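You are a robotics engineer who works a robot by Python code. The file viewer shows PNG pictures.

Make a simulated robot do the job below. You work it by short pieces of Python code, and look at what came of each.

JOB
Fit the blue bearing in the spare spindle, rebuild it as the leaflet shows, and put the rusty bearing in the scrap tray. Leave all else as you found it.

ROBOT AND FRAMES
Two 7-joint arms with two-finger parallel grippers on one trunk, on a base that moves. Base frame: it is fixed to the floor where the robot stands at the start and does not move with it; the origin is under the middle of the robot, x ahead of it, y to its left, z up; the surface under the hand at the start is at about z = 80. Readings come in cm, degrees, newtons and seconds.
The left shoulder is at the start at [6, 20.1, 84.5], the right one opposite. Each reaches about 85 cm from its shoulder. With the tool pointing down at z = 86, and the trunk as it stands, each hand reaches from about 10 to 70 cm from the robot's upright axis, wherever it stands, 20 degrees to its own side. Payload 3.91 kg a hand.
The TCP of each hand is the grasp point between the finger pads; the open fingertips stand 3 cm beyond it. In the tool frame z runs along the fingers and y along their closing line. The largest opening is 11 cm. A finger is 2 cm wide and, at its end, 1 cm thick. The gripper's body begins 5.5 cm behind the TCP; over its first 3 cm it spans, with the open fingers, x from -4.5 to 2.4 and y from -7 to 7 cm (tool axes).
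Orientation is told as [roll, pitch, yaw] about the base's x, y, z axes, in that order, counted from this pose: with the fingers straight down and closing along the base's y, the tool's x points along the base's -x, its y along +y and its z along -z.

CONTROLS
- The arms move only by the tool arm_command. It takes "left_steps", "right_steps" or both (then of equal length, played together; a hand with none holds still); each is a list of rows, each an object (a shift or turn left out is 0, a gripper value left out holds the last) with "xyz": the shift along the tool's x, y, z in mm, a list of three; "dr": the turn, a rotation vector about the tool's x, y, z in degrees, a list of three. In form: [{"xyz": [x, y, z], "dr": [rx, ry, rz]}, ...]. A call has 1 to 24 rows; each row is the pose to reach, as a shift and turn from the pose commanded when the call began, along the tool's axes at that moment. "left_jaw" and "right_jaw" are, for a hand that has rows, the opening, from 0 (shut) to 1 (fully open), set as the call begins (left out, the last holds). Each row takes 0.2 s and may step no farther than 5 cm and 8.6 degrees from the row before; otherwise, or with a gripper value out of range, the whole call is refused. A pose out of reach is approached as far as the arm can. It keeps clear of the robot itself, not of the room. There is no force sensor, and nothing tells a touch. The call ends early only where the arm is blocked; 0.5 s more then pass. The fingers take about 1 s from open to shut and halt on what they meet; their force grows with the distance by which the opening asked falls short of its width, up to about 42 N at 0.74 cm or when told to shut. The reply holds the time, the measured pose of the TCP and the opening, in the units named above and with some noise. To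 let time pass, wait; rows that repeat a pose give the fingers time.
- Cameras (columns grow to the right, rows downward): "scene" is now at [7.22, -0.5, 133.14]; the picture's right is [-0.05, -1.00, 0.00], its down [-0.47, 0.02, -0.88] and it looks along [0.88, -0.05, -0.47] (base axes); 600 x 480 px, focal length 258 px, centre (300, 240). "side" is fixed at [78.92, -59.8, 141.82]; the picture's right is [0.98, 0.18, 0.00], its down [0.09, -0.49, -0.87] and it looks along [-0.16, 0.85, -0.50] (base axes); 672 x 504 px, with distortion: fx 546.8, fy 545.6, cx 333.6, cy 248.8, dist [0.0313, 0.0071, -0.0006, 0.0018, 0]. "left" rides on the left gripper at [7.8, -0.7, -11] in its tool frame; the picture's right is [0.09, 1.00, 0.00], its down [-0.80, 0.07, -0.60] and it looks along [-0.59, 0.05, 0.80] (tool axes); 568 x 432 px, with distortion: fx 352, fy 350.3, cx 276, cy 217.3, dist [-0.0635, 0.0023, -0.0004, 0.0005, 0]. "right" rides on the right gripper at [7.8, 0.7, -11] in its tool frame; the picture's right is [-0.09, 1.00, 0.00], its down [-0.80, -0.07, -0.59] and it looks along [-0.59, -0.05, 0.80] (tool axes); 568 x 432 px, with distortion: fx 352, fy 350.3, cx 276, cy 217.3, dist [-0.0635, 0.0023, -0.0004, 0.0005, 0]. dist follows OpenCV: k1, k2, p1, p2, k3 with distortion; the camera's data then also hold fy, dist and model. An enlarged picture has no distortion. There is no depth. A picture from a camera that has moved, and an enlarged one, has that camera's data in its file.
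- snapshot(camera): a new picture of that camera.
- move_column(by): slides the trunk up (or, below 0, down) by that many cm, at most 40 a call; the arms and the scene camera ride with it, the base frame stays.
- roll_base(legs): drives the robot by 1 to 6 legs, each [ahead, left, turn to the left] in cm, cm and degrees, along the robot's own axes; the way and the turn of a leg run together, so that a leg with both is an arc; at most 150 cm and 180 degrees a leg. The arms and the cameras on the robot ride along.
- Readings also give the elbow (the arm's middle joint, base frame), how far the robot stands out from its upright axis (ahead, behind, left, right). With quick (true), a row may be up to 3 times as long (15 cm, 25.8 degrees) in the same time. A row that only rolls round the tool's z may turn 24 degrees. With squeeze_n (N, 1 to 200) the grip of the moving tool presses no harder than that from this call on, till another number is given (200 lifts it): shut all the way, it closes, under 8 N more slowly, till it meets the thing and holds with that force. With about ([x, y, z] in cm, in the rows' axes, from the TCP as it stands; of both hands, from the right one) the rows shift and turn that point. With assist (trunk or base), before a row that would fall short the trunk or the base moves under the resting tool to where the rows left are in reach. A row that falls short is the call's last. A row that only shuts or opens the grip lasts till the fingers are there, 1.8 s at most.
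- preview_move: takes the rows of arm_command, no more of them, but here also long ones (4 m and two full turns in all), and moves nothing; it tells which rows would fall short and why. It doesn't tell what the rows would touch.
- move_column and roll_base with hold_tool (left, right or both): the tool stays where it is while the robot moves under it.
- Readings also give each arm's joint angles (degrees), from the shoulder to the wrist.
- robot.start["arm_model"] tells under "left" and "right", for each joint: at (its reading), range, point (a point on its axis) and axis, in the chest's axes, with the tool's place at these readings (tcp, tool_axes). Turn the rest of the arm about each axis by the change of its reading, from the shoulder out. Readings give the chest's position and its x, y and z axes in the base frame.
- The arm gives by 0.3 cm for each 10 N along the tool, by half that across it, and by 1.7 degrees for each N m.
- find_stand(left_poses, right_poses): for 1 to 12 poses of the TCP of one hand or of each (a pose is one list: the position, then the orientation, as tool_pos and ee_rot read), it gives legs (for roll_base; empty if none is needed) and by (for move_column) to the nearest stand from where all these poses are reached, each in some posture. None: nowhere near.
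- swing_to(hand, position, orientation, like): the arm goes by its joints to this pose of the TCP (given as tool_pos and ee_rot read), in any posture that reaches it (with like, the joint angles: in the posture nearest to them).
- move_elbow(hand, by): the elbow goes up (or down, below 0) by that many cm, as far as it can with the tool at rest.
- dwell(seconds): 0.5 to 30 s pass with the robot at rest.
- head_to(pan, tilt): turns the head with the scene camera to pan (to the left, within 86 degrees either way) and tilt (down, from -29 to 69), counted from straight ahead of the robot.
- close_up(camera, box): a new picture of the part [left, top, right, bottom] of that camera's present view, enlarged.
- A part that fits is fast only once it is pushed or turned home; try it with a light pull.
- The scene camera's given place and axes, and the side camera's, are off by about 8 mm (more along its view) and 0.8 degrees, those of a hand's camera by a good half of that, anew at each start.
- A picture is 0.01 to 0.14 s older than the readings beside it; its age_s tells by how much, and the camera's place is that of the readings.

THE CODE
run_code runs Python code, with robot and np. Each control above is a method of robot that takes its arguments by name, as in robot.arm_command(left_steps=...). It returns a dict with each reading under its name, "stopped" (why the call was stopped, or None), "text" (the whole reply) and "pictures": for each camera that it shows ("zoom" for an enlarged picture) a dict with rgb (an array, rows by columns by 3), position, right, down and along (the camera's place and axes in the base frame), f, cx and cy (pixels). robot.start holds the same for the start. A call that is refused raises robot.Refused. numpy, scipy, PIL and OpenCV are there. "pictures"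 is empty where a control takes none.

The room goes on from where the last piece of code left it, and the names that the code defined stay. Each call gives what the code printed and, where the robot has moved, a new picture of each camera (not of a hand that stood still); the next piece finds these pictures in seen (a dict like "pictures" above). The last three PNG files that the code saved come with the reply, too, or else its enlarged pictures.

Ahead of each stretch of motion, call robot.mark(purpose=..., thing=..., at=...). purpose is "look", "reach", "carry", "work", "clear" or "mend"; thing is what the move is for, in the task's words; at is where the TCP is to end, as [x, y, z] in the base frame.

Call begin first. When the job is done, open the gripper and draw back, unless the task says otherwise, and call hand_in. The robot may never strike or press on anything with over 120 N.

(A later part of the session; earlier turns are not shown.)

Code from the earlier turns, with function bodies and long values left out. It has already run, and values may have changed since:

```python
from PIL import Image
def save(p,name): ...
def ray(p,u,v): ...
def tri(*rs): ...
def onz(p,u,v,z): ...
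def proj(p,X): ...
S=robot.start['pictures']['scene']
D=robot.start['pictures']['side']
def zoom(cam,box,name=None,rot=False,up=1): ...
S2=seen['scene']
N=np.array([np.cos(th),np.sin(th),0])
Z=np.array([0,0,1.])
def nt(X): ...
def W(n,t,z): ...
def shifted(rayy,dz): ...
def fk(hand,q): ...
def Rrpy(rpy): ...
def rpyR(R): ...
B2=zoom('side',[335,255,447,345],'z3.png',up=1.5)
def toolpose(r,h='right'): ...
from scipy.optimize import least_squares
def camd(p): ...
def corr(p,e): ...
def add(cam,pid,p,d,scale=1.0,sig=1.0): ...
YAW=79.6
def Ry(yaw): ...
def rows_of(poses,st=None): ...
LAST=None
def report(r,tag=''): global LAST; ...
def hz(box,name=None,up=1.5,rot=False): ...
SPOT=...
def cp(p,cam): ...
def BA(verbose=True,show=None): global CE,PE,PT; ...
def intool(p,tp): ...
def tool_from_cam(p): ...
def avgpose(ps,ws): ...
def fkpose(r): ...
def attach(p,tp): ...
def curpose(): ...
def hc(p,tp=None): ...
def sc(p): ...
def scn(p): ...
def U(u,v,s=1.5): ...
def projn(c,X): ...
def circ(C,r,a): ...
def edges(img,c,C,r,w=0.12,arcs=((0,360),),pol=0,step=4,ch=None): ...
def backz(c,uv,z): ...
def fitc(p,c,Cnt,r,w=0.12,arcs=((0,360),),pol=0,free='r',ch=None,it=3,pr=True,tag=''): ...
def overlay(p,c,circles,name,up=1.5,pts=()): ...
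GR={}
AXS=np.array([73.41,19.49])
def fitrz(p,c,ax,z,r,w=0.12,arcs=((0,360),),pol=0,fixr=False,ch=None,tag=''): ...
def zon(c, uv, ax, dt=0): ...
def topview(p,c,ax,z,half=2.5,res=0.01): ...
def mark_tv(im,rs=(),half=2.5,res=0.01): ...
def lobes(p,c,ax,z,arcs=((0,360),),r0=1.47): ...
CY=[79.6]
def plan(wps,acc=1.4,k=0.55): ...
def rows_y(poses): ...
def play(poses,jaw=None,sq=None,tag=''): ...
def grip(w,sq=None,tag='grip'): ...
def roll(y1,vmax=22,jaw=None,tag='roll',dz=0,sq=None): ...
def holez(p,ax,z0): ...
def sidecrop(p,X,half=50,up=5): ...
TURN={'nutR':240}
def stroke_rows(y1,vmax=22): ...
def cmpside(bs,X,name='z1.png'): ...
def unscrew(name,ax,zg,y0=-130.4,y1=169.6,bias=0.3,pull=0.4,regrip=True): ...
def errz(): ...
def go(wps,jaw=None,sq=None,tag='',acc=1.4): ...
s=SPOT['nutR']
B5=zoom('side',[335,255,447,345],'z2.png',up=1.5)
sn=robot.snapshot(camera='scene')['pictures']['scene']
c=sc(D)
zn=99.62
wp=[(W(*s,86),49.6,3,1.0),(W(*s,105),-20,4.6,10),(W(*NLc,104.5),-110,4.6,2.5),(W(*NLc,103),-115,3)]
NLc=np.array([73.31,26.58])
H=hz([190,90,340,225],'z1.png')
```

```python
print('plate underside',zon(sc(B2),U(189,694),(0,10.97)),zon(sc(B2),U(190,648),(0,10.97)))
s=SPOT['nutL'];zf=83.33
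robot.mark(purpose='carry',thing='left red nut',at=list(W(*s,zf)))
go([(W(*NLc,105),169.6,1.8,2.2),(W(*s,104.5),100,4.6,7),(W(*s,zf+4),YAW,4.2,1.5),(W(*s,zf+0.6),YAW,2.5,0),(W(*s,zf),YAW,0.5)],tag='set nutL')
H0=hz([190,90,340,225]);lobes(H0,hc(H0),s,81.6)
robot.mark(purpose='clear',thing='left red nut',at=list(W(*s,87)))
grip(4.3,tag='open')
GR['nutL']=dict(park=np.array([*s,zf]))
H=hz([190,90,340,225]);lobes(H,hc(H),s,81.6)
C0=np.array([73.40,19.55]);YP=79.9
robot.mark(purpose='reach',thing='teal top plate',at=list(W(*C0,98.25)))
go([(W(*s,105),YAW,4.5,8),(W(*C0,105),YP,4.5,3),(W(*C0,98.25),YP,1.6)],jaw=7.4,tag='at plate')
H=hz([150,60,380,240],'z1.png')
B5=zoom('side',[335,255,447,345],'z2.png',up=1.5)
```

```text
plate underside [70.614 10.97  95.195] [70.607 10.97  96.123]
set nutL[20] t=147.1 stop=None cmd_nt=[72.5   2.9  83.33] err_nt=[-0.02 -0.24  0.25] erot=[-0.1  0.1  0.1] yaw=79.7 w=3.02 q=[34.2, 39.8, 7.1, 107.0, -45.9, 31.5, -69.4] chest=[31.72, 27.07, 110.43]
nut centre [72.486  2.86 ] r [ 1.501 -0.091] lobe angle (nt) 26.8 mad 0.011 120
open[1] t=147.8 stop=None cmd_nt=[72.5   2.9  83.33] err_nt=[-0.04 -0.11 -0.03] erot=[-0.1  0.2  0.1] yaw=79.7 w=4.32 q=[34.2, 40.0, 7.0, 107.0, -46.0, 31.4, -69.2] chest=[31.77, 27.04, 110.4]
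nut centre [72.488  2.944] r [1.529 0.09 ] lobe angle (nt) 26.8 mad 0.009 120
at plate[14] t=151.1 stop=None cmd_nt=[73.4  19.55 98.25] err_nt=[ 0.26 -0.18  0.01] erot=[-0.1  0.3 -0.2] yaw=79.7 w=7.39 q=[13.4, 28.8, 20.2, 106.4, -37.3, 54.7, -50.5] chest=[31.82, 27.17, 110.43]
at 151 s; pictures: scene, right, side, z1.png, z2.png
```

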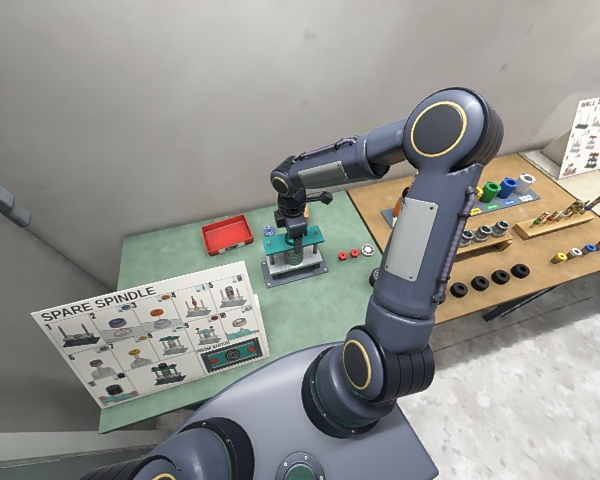

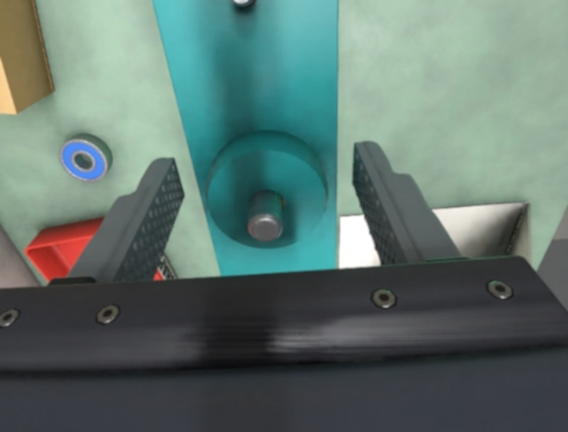

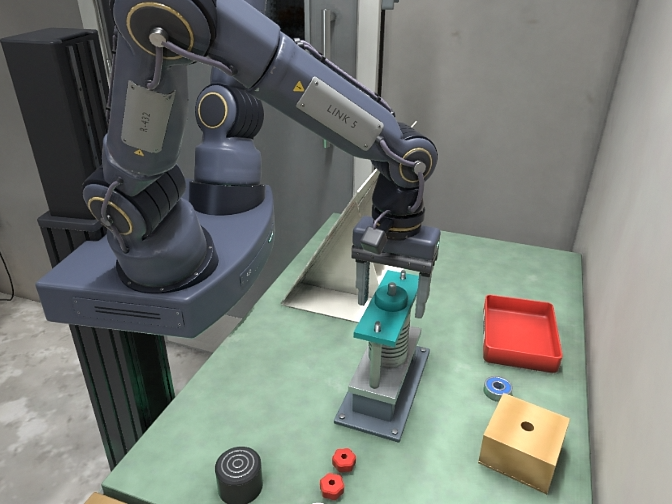

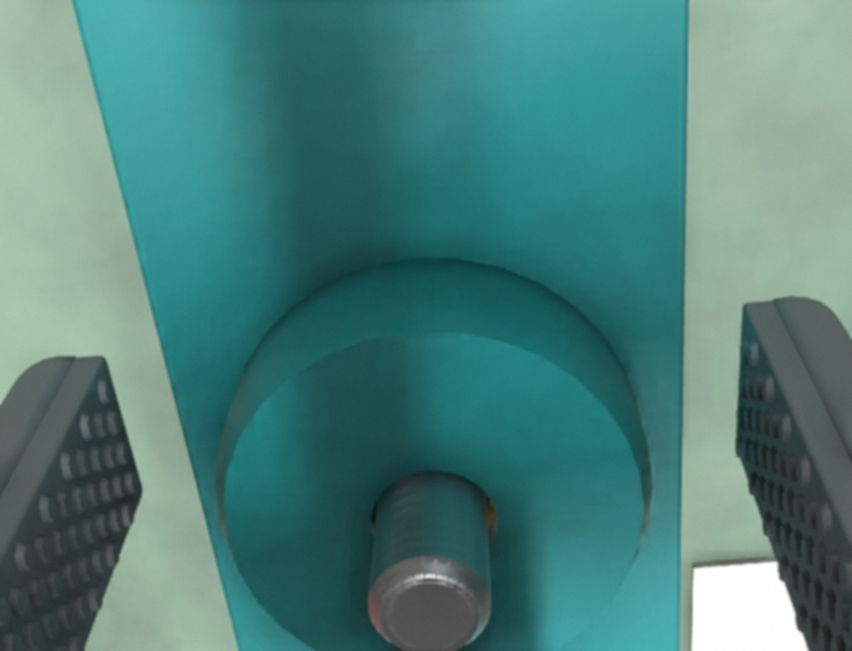

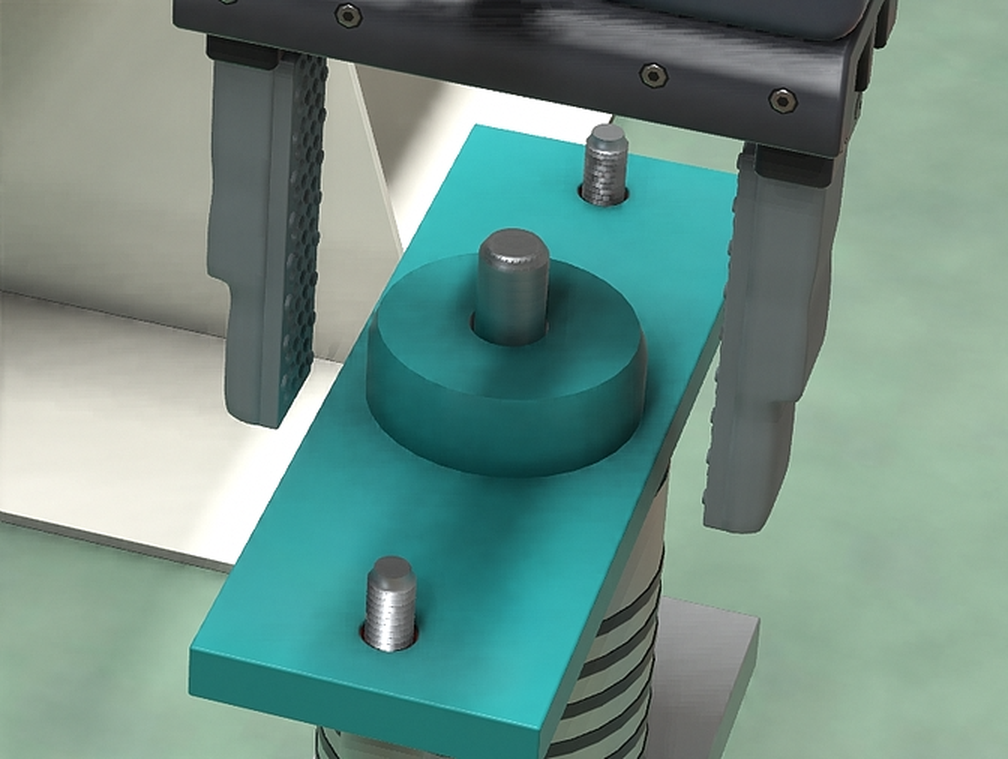

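```python
def sidetool(B,uvA,uvB,w=None):
    w=w or LAST['right_grip_width'];c=sc(B);p,R=curpose()
    Xs=[np.array([1,w/2+.084,3]),np.array([1,-w/2-.084,3])]
    def res(x): return np.concatenate([projn(c,p+x[0]*N+x[1]*Z+R@X)[0]-U(*uv) for X,uv in zip(Xs,(uvA,uvB))])
    s=least_squares(res,[0,0]);print('side: tool dn,dz(+0.72*dt)',s.x,s.fun.round(1));return s.x
sidetool(B5,(278,428),(703,524))
print('shaft top in cmd frame',nt(onz(hc(H),*U(430,613),99.32)))
fitc(H,hc(H),(73.35,19.55,99.32),0.42,w=.08,tag='shaft flat')
for uv in [(75,0),(238,650),(689,0),(680,650)]: print(nt(onz(hc(H),*U(*uv),96.14)))
print(nt(tool_from_cam(H)[0]),nt(fkpose(LAST)[0]),nt(np.array(LAST['right_tool_pos'])))
```

```text
side: tool dn,dz(+0.72*dt) [ 0.049 -0.281] [-0.   1.1  0.  -1. ]
shaft top in cmd frame [73.323 19.729 99.32 ]
shaft flat circle [73.341 19.701 99.32 ] r 0.46 n 85 mad 0.0081
[76.274 14.546 96.14 ]
[76.243 22.63  96.14 ]
[70.443 15.018 96.14 ]
[70.355 23.123 96.14 ]
[73.531 19.25  98.224] [73.473 19.447 98.29 ] [73.664 19.366 98.26 ]
at 151 s; pictures: none, as the robot has not moved
```

```python
def gripat(p,yaw=None,sq=30,n=1):
    y=CY[0] if yaw is None else yaw
    return play([(np.array(p),y)]*6,jaw=0,sq=sq,tag='grip')
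C0=np.array([73.33,19.70]);zg=98.3
gripat(W(*C0,zg),sq=35)
Hp0=hz([150,60,380,240]);Bp0=zoom('side',[335,255,447,345])
robot.mark(purpose='carry',thing='teal top plate',at=list(W(*SPOT['plate'],83.1)))
go([(W(*C0,zg+1.5),YP,0.5),(W(*C0,zg+6.2),YP,1.2)],tag='lift')
Hp1=hz([150,0,380,240],'z1.png')
B5=zoom('side',[325,225,455,365],'z2.png',up=1.5)
```

```text
grip[6] t=152.4 stop=None cmd_nt=[73.33 19.7  98.3 ] err_nt=[ 0.03 -0.32  0.  ] erot=[ 0.2 -0.2  0.2] yaw=80.1 w=5.76 q=[13.5, 28.4, 20.4, 107.1, -37.3, 54.0, -50.6] chest=[31.81, 27.18, 110.43]
lift[8] t=154.5 stop=None cmd_nt=[ 73.33  19.7  104.5 ] err_nt=[ 0.   -0.24  0.15] erot=[ 0.2 -0.1  0.2] yaw=80.1 w=5.76 q=[12.5, 22.1, 23.2, 102.9, -31.7, 63.8, -54.4] chest=[31.82, 27.17, 110.43]
at 154 s; pictures: scene, right, side, z1.png, z2.png
```

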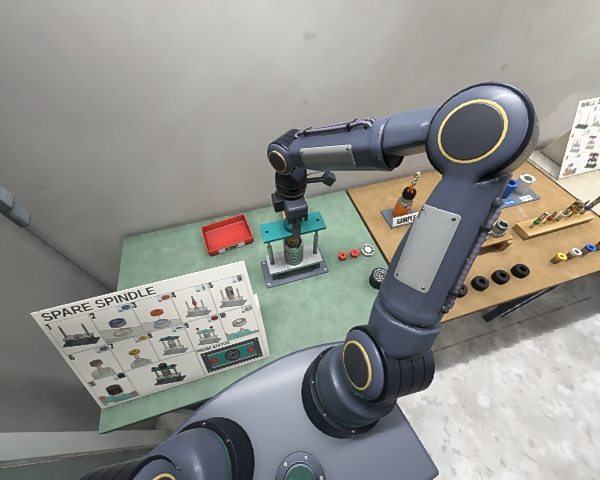

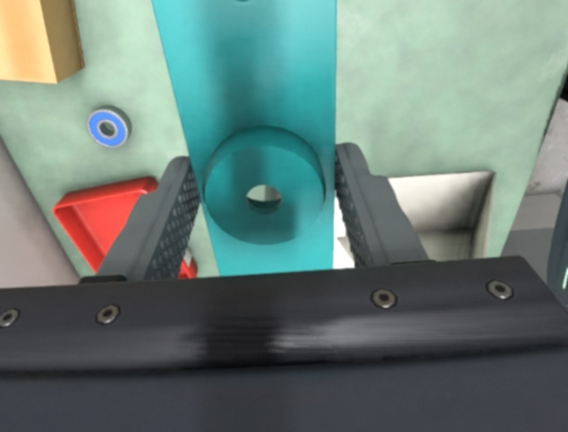

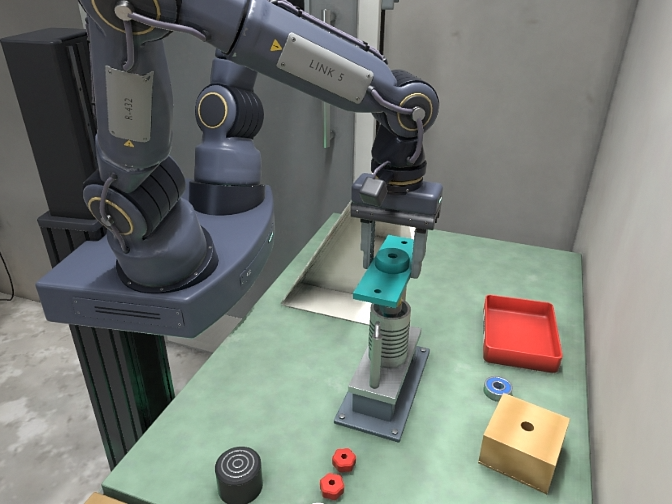

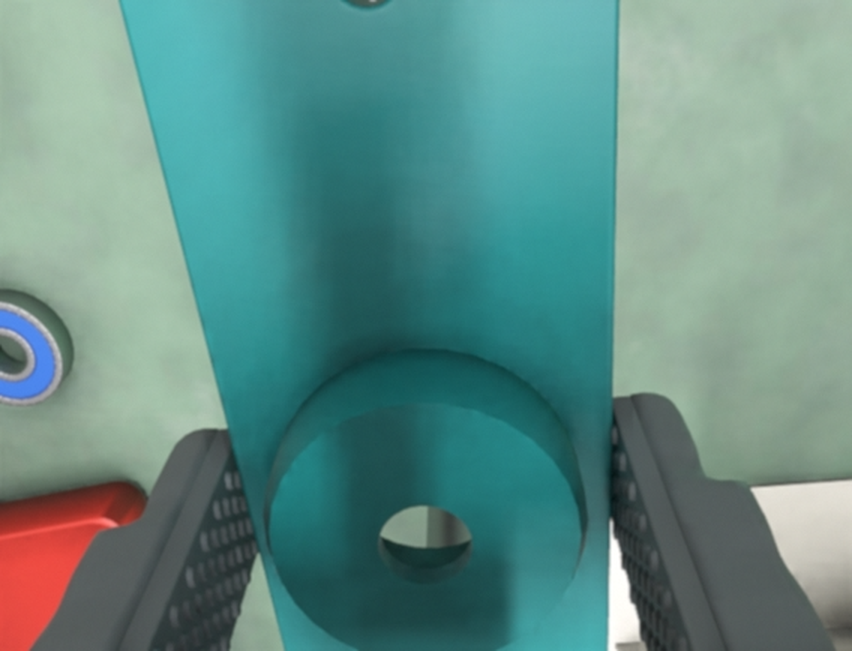

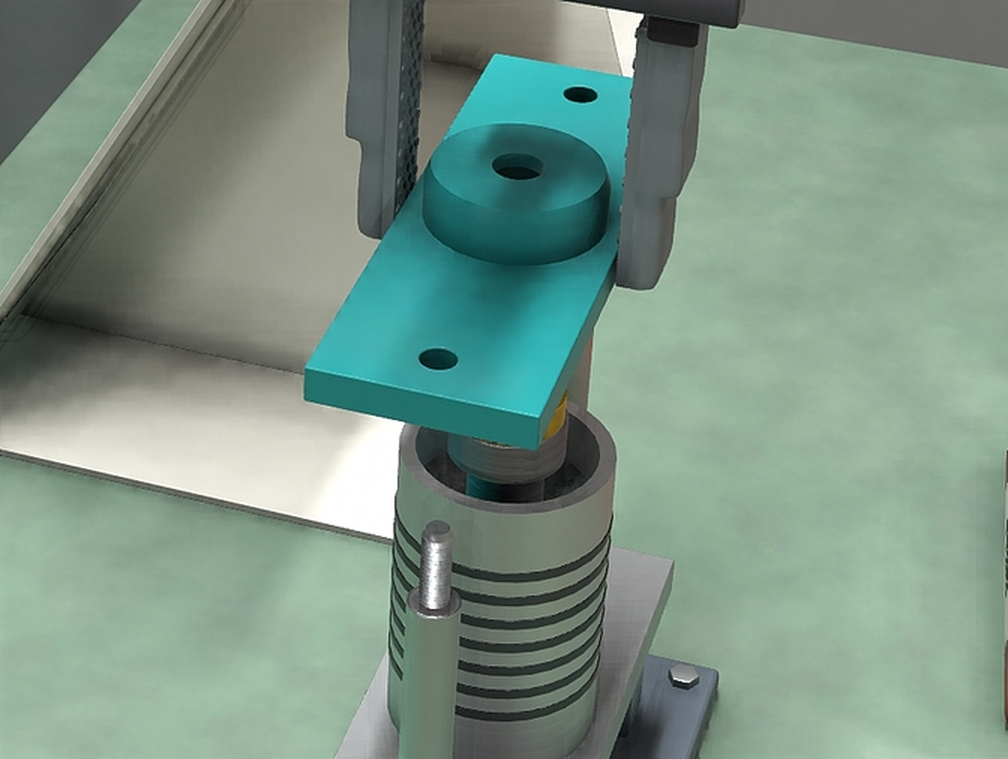

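```python
GR['plate']=dict(pick=np.array([*C0,zg]),w=5.76)
s=SPOT['plate'];zf=83.06
go([(W(*C0,106),YP,2.0,1.2),(W(*s,105),YP,4.0,7),(W(*s,zf+0.8),YP,3.8,0),(W(*s,zf),YP,0.4)],tag='set plate',acc=1.1)
Hp2=hz([150,0,380,240],'z1.png')
B5=zoom('side',[350,265,440,365],'z2.png',up=1.5)
B6=zoom('scene',[265,220,325,275],'z3.png',up=1.5)
```

```text
set plate[17] t=158.8 stop=None cmd_nt=[83.5  -1.   83.06] err_nt=[ 0.01 -0.1   0.29] erot=[ 0.2 -0.1  0.2] yaw=80.1 w=5.76 q=[36.7, 50.9, 13.1, 78.9, -38.6, 47.4, -83.2] chest=[31.82, 27.17, 110.26]
at 159 s; pictures: scene, right, side, z1.png, z2.png, z3.png
```

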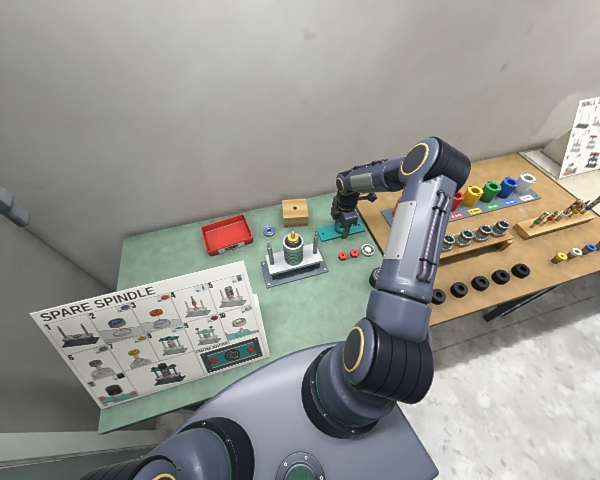

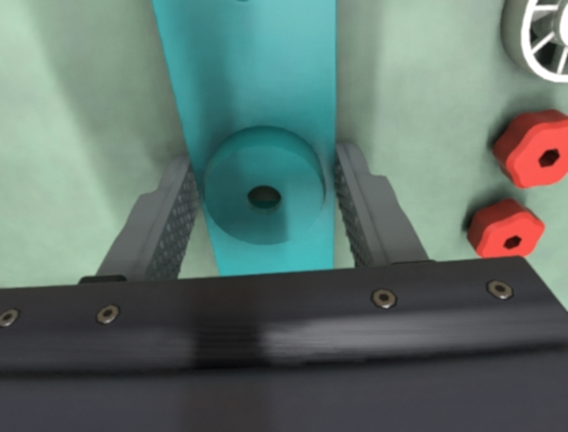

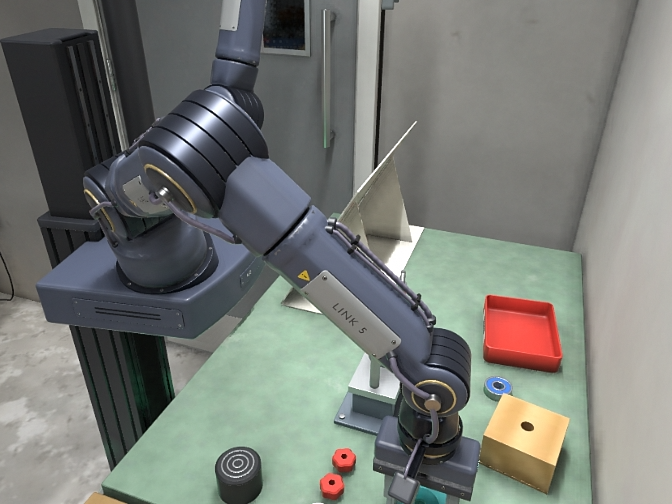

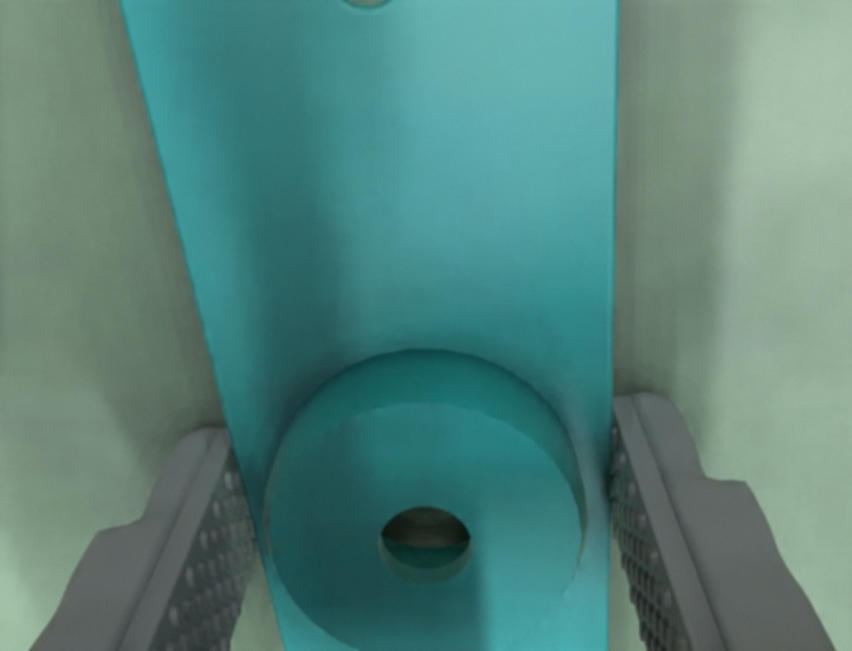

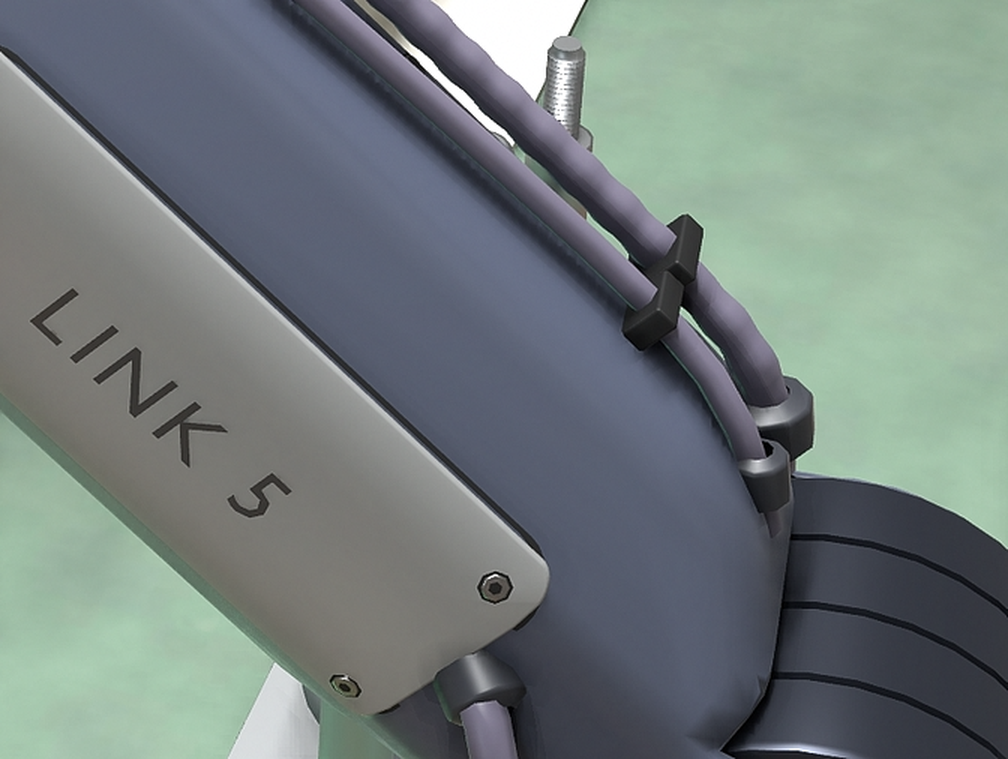

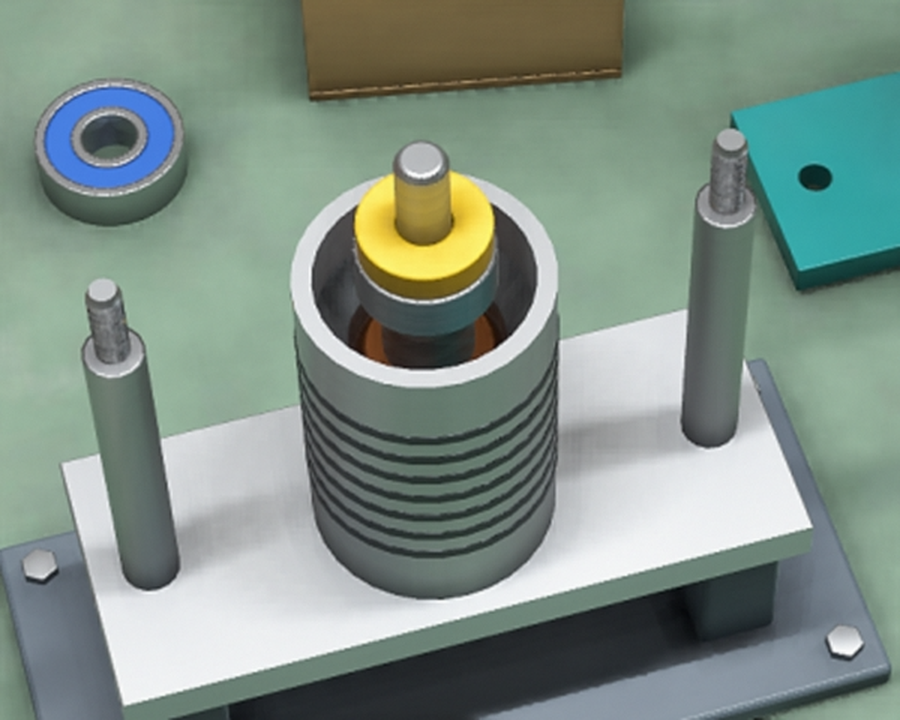

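```python
c=scn(B6)
a,_=fitc(B6,c,(73.41,19.47,99.32),0.45,w=.15,tag='shaft flat')
AXH=nt(onz(c,*U(421,158),99.32))[:2];print('axis by scene',AXH)
def zonax(c,uv,ax,rad=0):
    o,d=ray(c,*uv);C=W(*ax,0);h=d[:2]/np.linalg.norm(d[:2]);k=((C[:2]-o[:2])@h-rad)/np.linalg.norm(d[:2]);P=o+k*d
    return round(P[2],2),round(float(np.linalg.norm(P[:2]-C[:2])),2)
print('yellow L,R',zonax(c,U(355,226),AXH),zonax(c,U(495,224),AXH))
print('yellow near top/bottom',zonax(c,U(426,281),AXH,1.5),zonax(c,U(426,299),AXH,1.5))
print('bearing near top/bottom',zonax(c,U(426,304),AXH,1.6),zonax(c,U(427,335),AXH,1.6),zonax(c,U(357,270),AXH),zonax(c,U(498,268),AXH))
print('housing',zonax(c,U(291,280),AXH),zonax(c,U(559,278),AXH),zonax(c,U(427,386),AXH,2.9),zonax(c,U(314,280),AXH),zonax(c,U(435,598),AXH,2.9))
fitrz(B6,c,AXH,97.1,1.5,w=.15,arcs=((0,360),),pol=-1,ch=[1,0.5,-1],tag='yellow top')
fitrz(B6,c,AXH,94.3,2.9,w=.2,pol=-1,tag='housing top outer')
fitrz(B6,c,AXH,94.3,2.45,w=.2,pol=1,tag='housing top inner')
```

```text
shaft flat circle [73.438 19.515 99.32 ] r 0.458 n 90 mad 0.0054
axis by scene [73.493 19.494]
yellow L,R (np.float64(97.1), 1.47) (np.float64(96.99), 1.54)
yellow near top/bottom (np.float64(96.99), 1.5) (np.float64(96.33), 1.5)
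bearing near top/bottom (np.float64(96.29), 1.6) (np.float64(95.13), 1.6) (np.float64(95.5), 1.49) (np.float64(95.38), 1.59)
housing (np.float64(95.42), 2.95) (np.float64(95.11), 2.93) (np.float64(95.08), 2.9) (np.float64(95.3), 2.45) (np.float64(86.15), 2.9)
yellow top z 97.057 r 1.509 n 84 mad 0.0045
housing top outer z 94.292 r 2.875 n 56 mad 0.034
housing top inner z 94.523 r 2.454 n 69 mad 0.0295
at 159 s; pictures: none, as the robot has not moved
```

```python
robot.mark(purpose='clear',thing='teal top plate',at=list(W(*s,87)))
grip(6.9,tag='open')
GR['plate']['park']=np.array([*s,zf])
Hp3=hz([150,0,380,240])
def holefit(H,ax,z,r=0.67,tag=''): return fitc(H,hc(H),(ax[0],ax[1],z),r,w=.12,free='r',tag=tag)
C0=np.array([73.38,19.62]);zg=99.38
robot.mark(purpose='reach',thing='yellow spacer',at=list(W(*C0,zg)))
go([(W(*s,105),YP,4.5,8),(W(*C0,105),YAW,4.5,2.5),(W(*C0,zg),YAW,1.6)],tag='at yellow')
H=hz([180,90,350,240],'z1.png')
B5=zoom('side',[345,265,447,345],'z2.png',up=1.5)
im=np.hstack([Hp2['rgb'],Hp3['rgb']]);Image.fromarray(im).save('z3.png')
```

```text
open[1] t=159.6 stop=None cmd_nt=[83.5  -1.   83.06] err_nt=[ 0.09 -0.06  0.32] erot=[0.2 0.1 0.1] yaw=80.0 w=6.88 q=[36.7, 50.9, 13.1, 78.8, -38.5, 47.6, -83.3] chest=[31.8, 27.19, 110.26]
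at yellow[15] t=163.5 stop=None cmd_nt=[73.38 19.62 99.38] err_nt=[-0.14 -0.18 -0.06] erot=[ 0.   0.  -0.2] yaw=79.4 w=6.88 q=[13.8, 27.2, 21.8, 106.6, -36.7, 56.2, -50.2] chest=[31.78, 27.14, 110.38]
at 164 s; pictures: scene, right, side, z1.png, z2.png, z3.png
```

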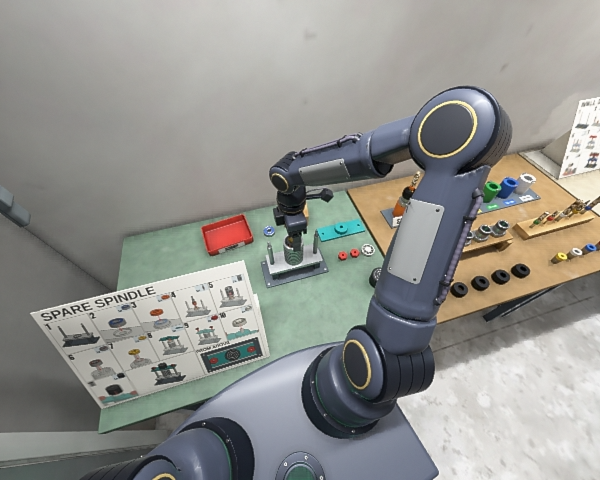

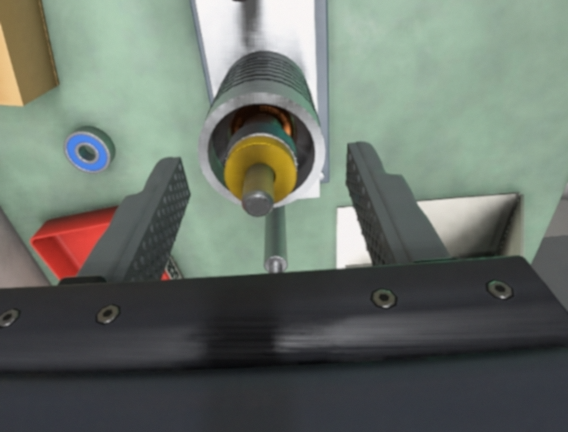

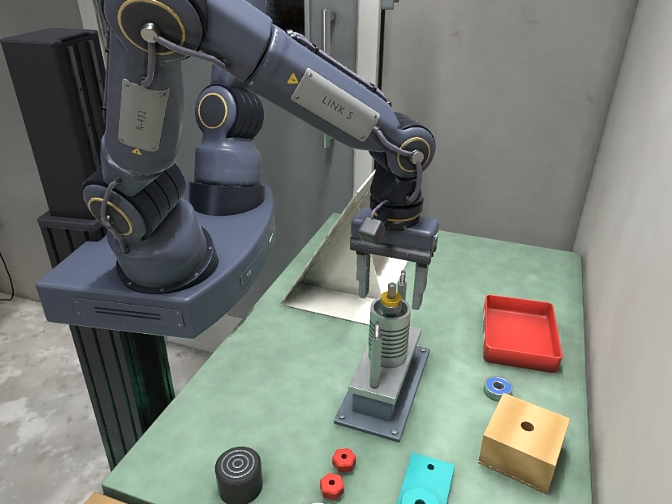

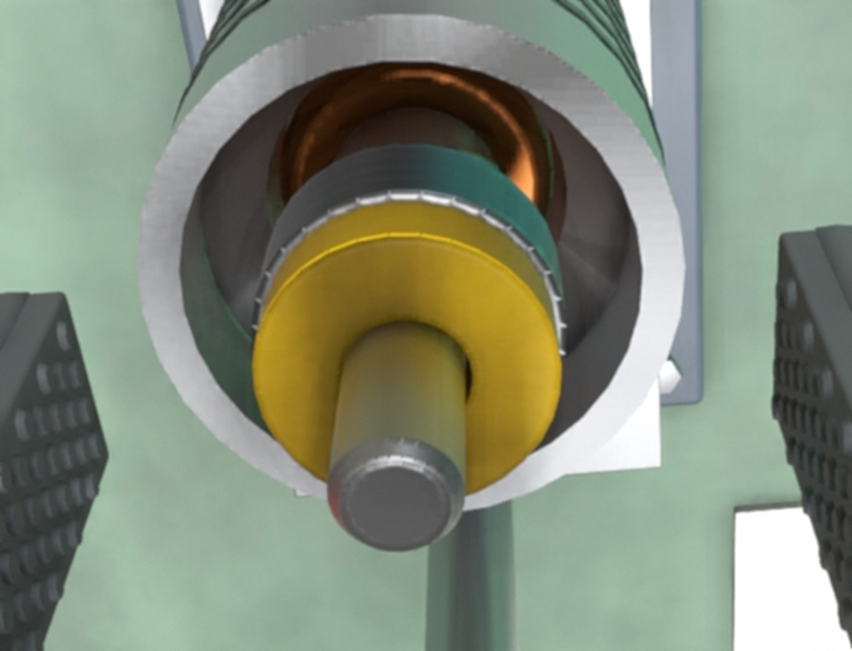

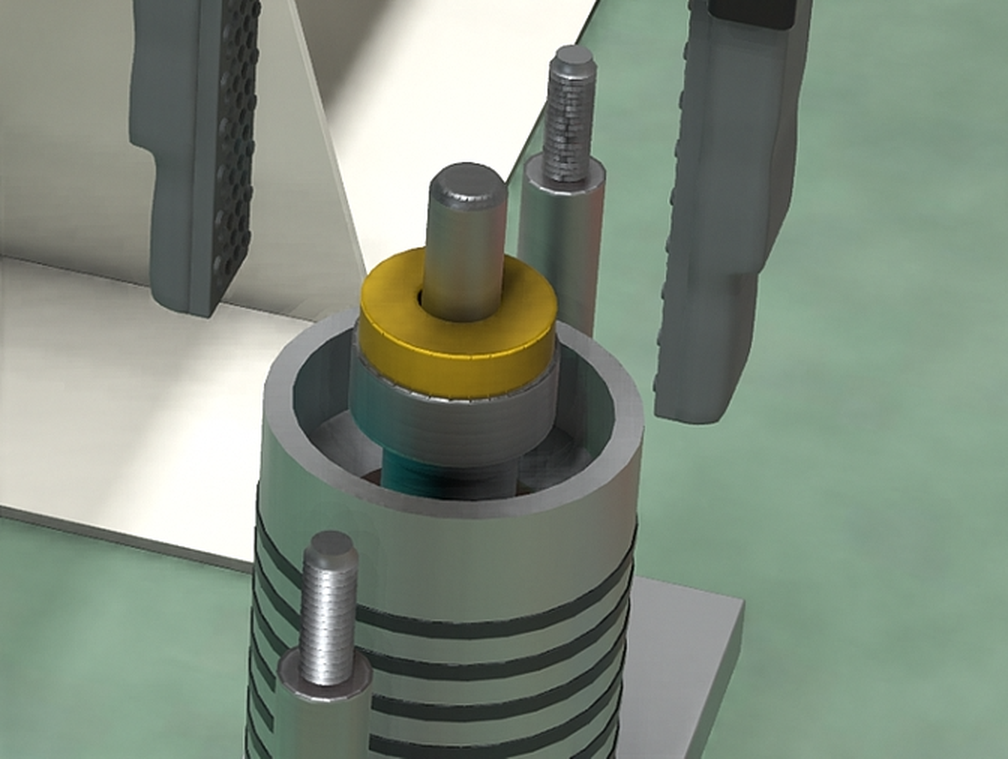

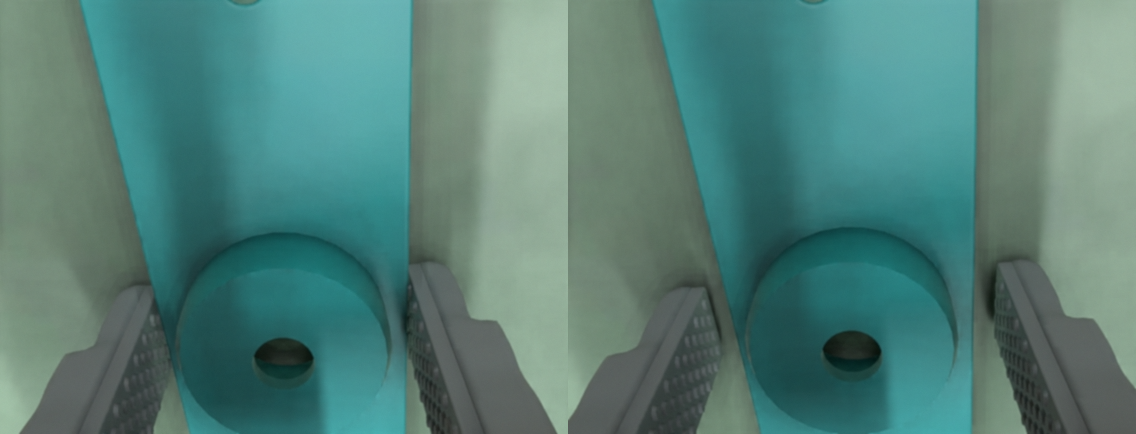

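```python
c=sc(B5)
fitc(B5,c,(73.5,19.5,99.32),0.46,w=.1,tag='side shaft flat')
a,ry=fitc(B5,c,(73.45,19.5,97.05),1.5,w=.1,pol=-1,ch=[1,0.6,-1],arcs=((-100,100),),tag='side yellow')
hs,rh=fitc(B5,c,(73.41,19.5,95.15),2.45,w=.12,arcs=((-60,40),(130,330)),tag='side housing inner')
hs,rh=fitc(B5,c,(73.41,19.5,95.15),2.9,w=.12,arcs=((-60,40),(130,330)),tag='side housing outer')
print('yellow near top/bot',zonax(c,U(447,356),a[:2],1.5),zonax(c,U(446,398),a[:2],1.5),'bearing',zonax(c,U(446,403),a[:2],1.6),zonax(c,U(444,467),a[:2],1.6),zonax(c,U(350,385),a[:2]),zonax(c,U(559,385),a[:2]))
print('post shoulder',zonax(c,U(324,676),(73.46,12.46)),zonax(c,U(279,676),(73.46,12.46)))
sidetool(B5,(208,317),(655,416))
ch=hc(H)
fitc(H,ch,(73.65,19.7,99.32),0.46,w=.1,tag='hand shaft flat')
b,_=fitc(H,ch,(73.6,19.7,97.05),1.5,w=.12,pol=-1,ch=[1,0.6,-1],arcs=((-30,60),(120,210),(240,300)),tag='hand yellow')
fitc(H,ch,(73.56,19.7,95.15),2.45,w=.12,tag='hand housing inner')
fitc(H,ch,(73.56,19.7,95.15),2.9,w=.12,tag='hand housing outer')
fitc(H,ch,(73.56,19.7,95.15),2.9,w=.12,free='z',tag='hand housing outer')
overlay(H,ch,[(b,_)],'z1.png')
```

```text
side shaft flat circle [73.433 19.446 99.32 ] r 0.47 n 90 mad 0.0072
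side yellow circle [73.351 19.505 97.05 ] r 1.543 n 43 mad 0.0052
side housing inner circle [73.423 19.471 95.15 ] r 2.483 n 74 mad 0.0035
side housing outer circle [73.423 19.471 95.15 ] r 2.931 n 74 mad 0.004
yellow near top/bot (np.float64(97.05), 1.5) (np.float64(96.28), 1.5) bearing (np.float64(96.26), 1.6) (np.float64(95.07), 1.6) (np.float64(95.34), 1.54) (np.float64(95.66), 1.66)
post shoulder (np.float64(95.08), 0.0) (np.float64(95.03), 0.64)
side: tool dn,dz(+0.72*dt) [-0.176 -0.129] [-0.2  0.6  0.2 -0.6]
hand shaft flat circle [73.612 19.615 99.32 ] r 0.452 n 90 mad 0.0111
hand yellow circle [73.567 19.609 97.05 ] r 1.5 n 54 mad 0.0085
hand housing inner circle [73.591 19.591 95.15 ] r 2.501 n 86 mad 0.0038
hand housing outer circle [73.59  19.591 95.15 ] r 2.961 n 85 mad 0.0048
hand housing outer circle [73.565 19.442 95.454] r 2.9 n 85 mad 0.0047
at 164 s; pictures: z1.png
```

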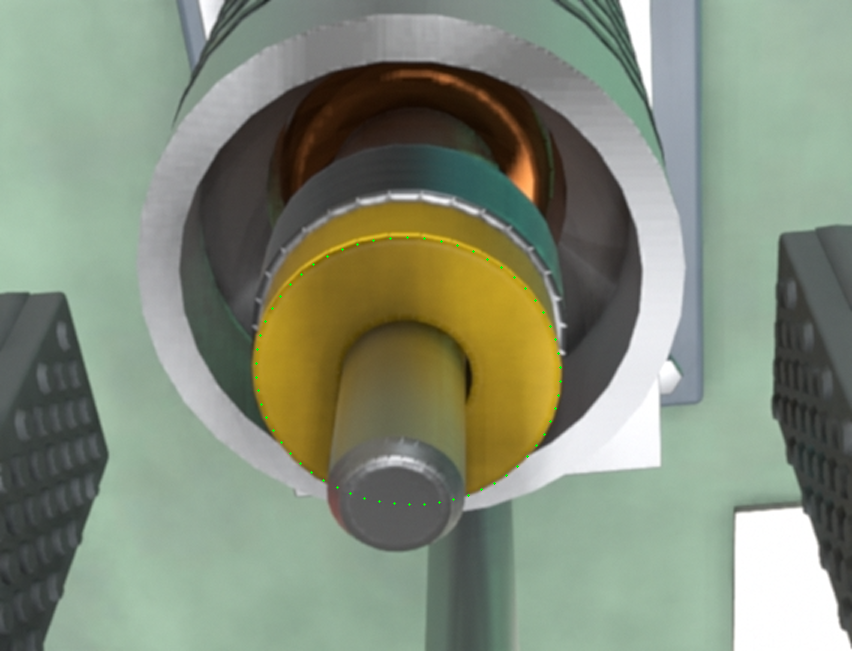

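```python
C0=np.array([73.55,19.59])
gripat(W(*C0,zg),sq=20)
H0=hz([180,90,350,240])
def ringfit(H,ax,z,r,tag='',**k):
    kw=dict(w=.12,pol=0,free='r');kw.update(k);return fitc(H,hc(H),(ax[0],ax[1],z),r,tag=tag,**kw)
ringfit(H0,C0,97.05,1.5,'yellow',pol=-1,ch=[1,0.6,-1],arcs=((-30,60),(120,210),(240,300)))
ringfit(H0,C0,99.32,.46,'shaft')
ringfit(H0,C0,95.15,2.5,'housing',arcs=((200,340),))
robot.mark(purpose='carry',thing='yellow spacer',at=list(W(*SPOT['yellow'],83.05)))
go([(W(*C0,zg+4.2),YAW,0.8)],tag='lift')
H=hz([180,60,350,240],'z1.png')
B5=zoom('side',[345,245,447,335],'z2.png',up=1.5)
ringfit(H,C0,97.05+4.2,1.5,'yellow',pol=-1,ch=[1,0.6,-1],arcs=((-30,210),(240,300)))
```

```text
grip[6] t=165.2 stop=None cmd_nt=[73.55 19.59 99.38] err_nt=[-0.17 -0.13  0.  ] erot=[-0.2  0.  -0.3] yaw=79.3 w=4.44 q=[13.8, 27.4, 21.7, 106.2, -36.7, 56.4, -50.4] chest=[31.79, 27.14, 110.38]
yellow circle [73.613 19.659 97.05 ] r 1.518 n 59 mad 0.0041
shaft circle [73.646 19.644 99.32 ] r 0.501 n 90 mad 0.0061
housing circle [73.626 19.689 95.15 ] r 2.506 n 35 mad 0.0026
lift[6] t=167.5 stop=None cmd_nt=[ 73.55  19.59 103.58] err_nt=[ 0.04 -0.09  0.16] erot=[0.4 0.  0. ] yaw=79.6 w=2.89 q=[13.4, 23.4, 23.6, 103.0, -32.7, 62.8, -53.4] chest=[31.77, 27.14, 110.38]
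yellow circle [ 73.559  19.688 101.25 ] r 1.526 n 75 mad 0.0099
at 168 s; pictures: scene, right, side, z1.png, z2.png
```

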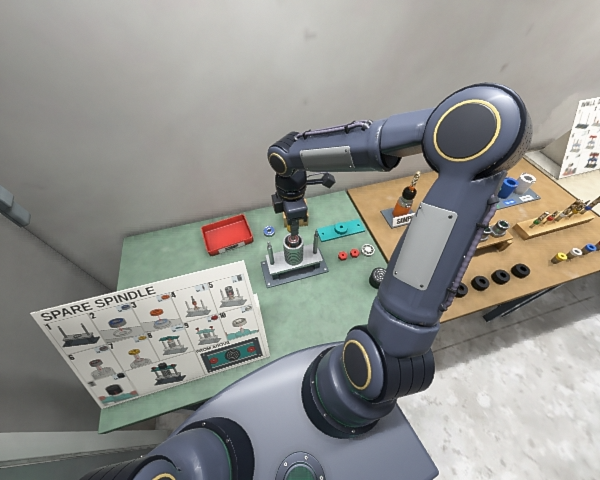

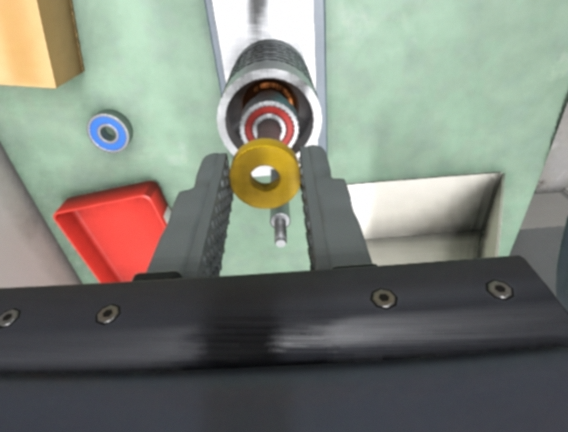

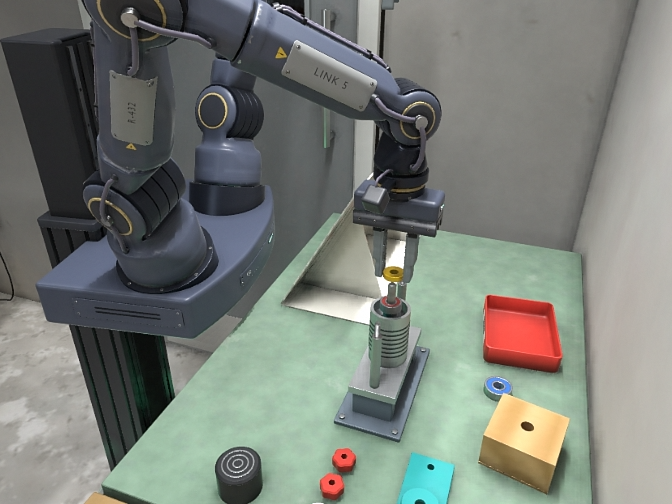

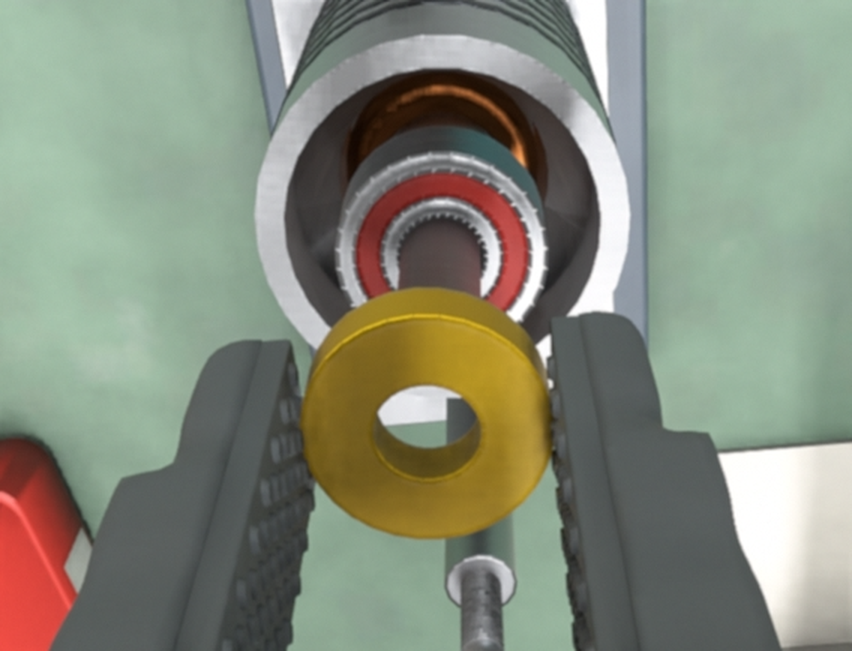

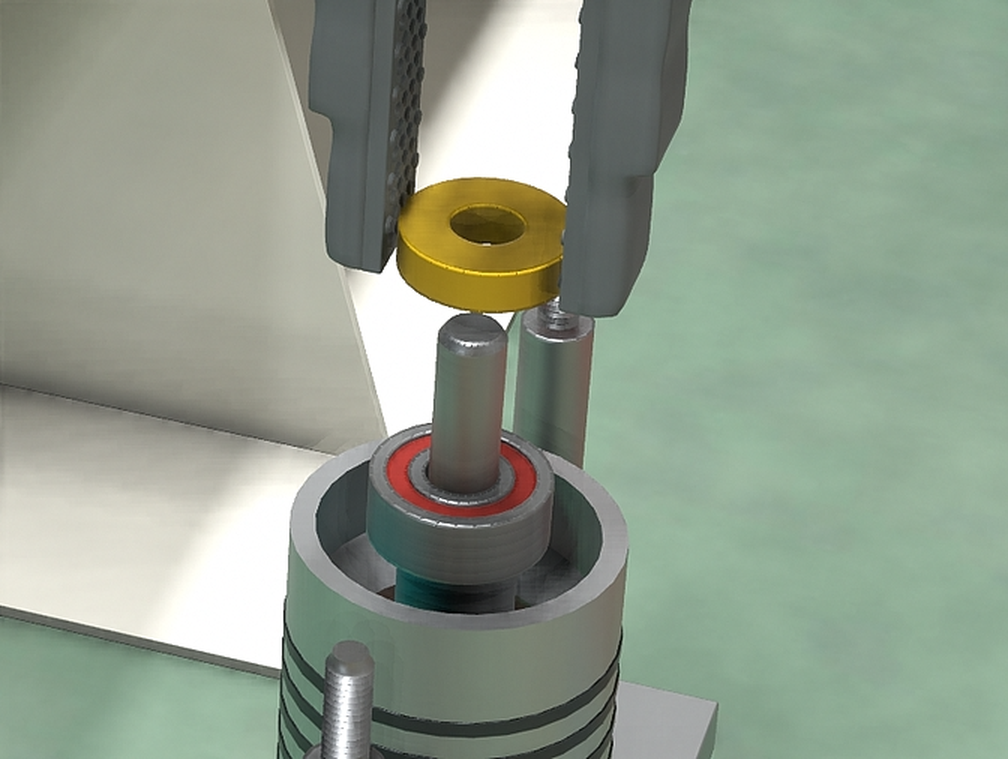

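```python
def gripat(p,yaw=None,sq=30,wexp=None):
    y=CY[0] if yaw is None else yaw
    r=play([(np.array(p),y)]*4,jaw=0,sq=sq,tag='grip')
    if wexp is None or r['right_grip_width']>wexp+0.08: r=grip(0,tag='grip wait')
    return r
GR['yellow']=dict(pick=np.array([*C0,zg]),w=2.89)
s=SPOT['yellow'];zf=83.03
go([(W(*C0,104.6),YAW,2.0,1.0),(W(*s,103.5),YAW,4.5,8),(W(*s,zf+0.7),YAW,4.0,0),(W(*s,zf),YAW,0.45)],tag='set yellow')
H0=hz([180,90,350,240]);ringfit(H0,s,zf-2.33,1.52,'yellow held',pol=-1,ch=[1,0.6,-1],arcs=((-30,210),(240,300)))
robot.mark(purpose='clear',thing='yellow spacer',at=list(W(*s,87)))
grip(4.4,tag='open')
GR['yellow']['park']=np.array([*s,zf])
H0=hz([180,90,350,240],'z3.png');ringfit(H0,s,zf-2.33,1.52,'yellow free',pol=-1,ch=[1,0.6,-1],arcs=((-30,210),(240,300)))
C0=np.array([73.45,19.58]);zg=98.45
robot.mark(purpose='reach',thing='red bearing',at=list(W(*C0,zg)))
go([(W(*s,104),YAW,4.5,8),(W(*C0,105),YAW,4.5,2.2),(W(*C0,zg),YAW,1.6)],tag='at red')
H=hz([180,90,350,240],'z1.png')
B5=zoom('side',[345,265,447,345],'z2.png',up=1.5)
ringfit(H,C0,99.32,.46,'shaft');ringfit(H,C0,95.15,2.5,'housing',arcs=((200,340),));ringfit(H,C0,96.27,1.27,'red seal',pol=-1,ch=[1,-1,0],arcs=((-40,60),(120,300)))
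```

```text
set yellow[14] t=170.8 stop=None cmd_nt=[61.    2.   83.03] err_nt=[-0.1  -0.22  0.01] erot=[-0.2  0.2 -0.1] yaw=79.5 w=2.89 q=[30.3, 32.5, -8.9, 128.2, -57.6, 13.3, -61.0] chest=[31.75, 27.11, 110.38]
yellow held circle [61.015  2.112 80.7  ] r 1.528 n 75 mad 0.0065
open[1] t=171.5 stop=None cmd_nt=[61.    2.   83.03] err_nt=[-0.14 -0.2   0.  ] erot=[-0.3  0.2 -0.1] yaw=79.5 w=4.39 q=[30.2, 32.5, -9.0, 128.2, -57.6, 13.3, -61.0] chest=[31.73, 27.12, 110.38]
yellow free circle [61.04  2.1  80.7 ] r 1.527 n 75 mad 0.0048
at red[15] t=174.9 stop=None cmd_nt=[73.45 19.58 98.45] err_nt=[ 0.02 -0.11  0.02] erot=[-0.2  0.2 -0.1] yaw=79.5 w=4.39 q=[15.4, 28.8, 23.5, 106.5, -38.6, 55.9, -48.9] chest=[31.78, 27.14, 110.35]
shaft circle [73.498 19.548 99.32 ] r 0.453 n 90 mad 0.01
housing circle [73.492 19.528 95.15 ] r 2.507 n 35 mad 0.0028
red seal circle [73.485 19.496 96.27 ] r 1.3 n 68 mad 0.0028
at 175 s; pictures: scene, right, side, z3.png, z1.png, z2.png
```

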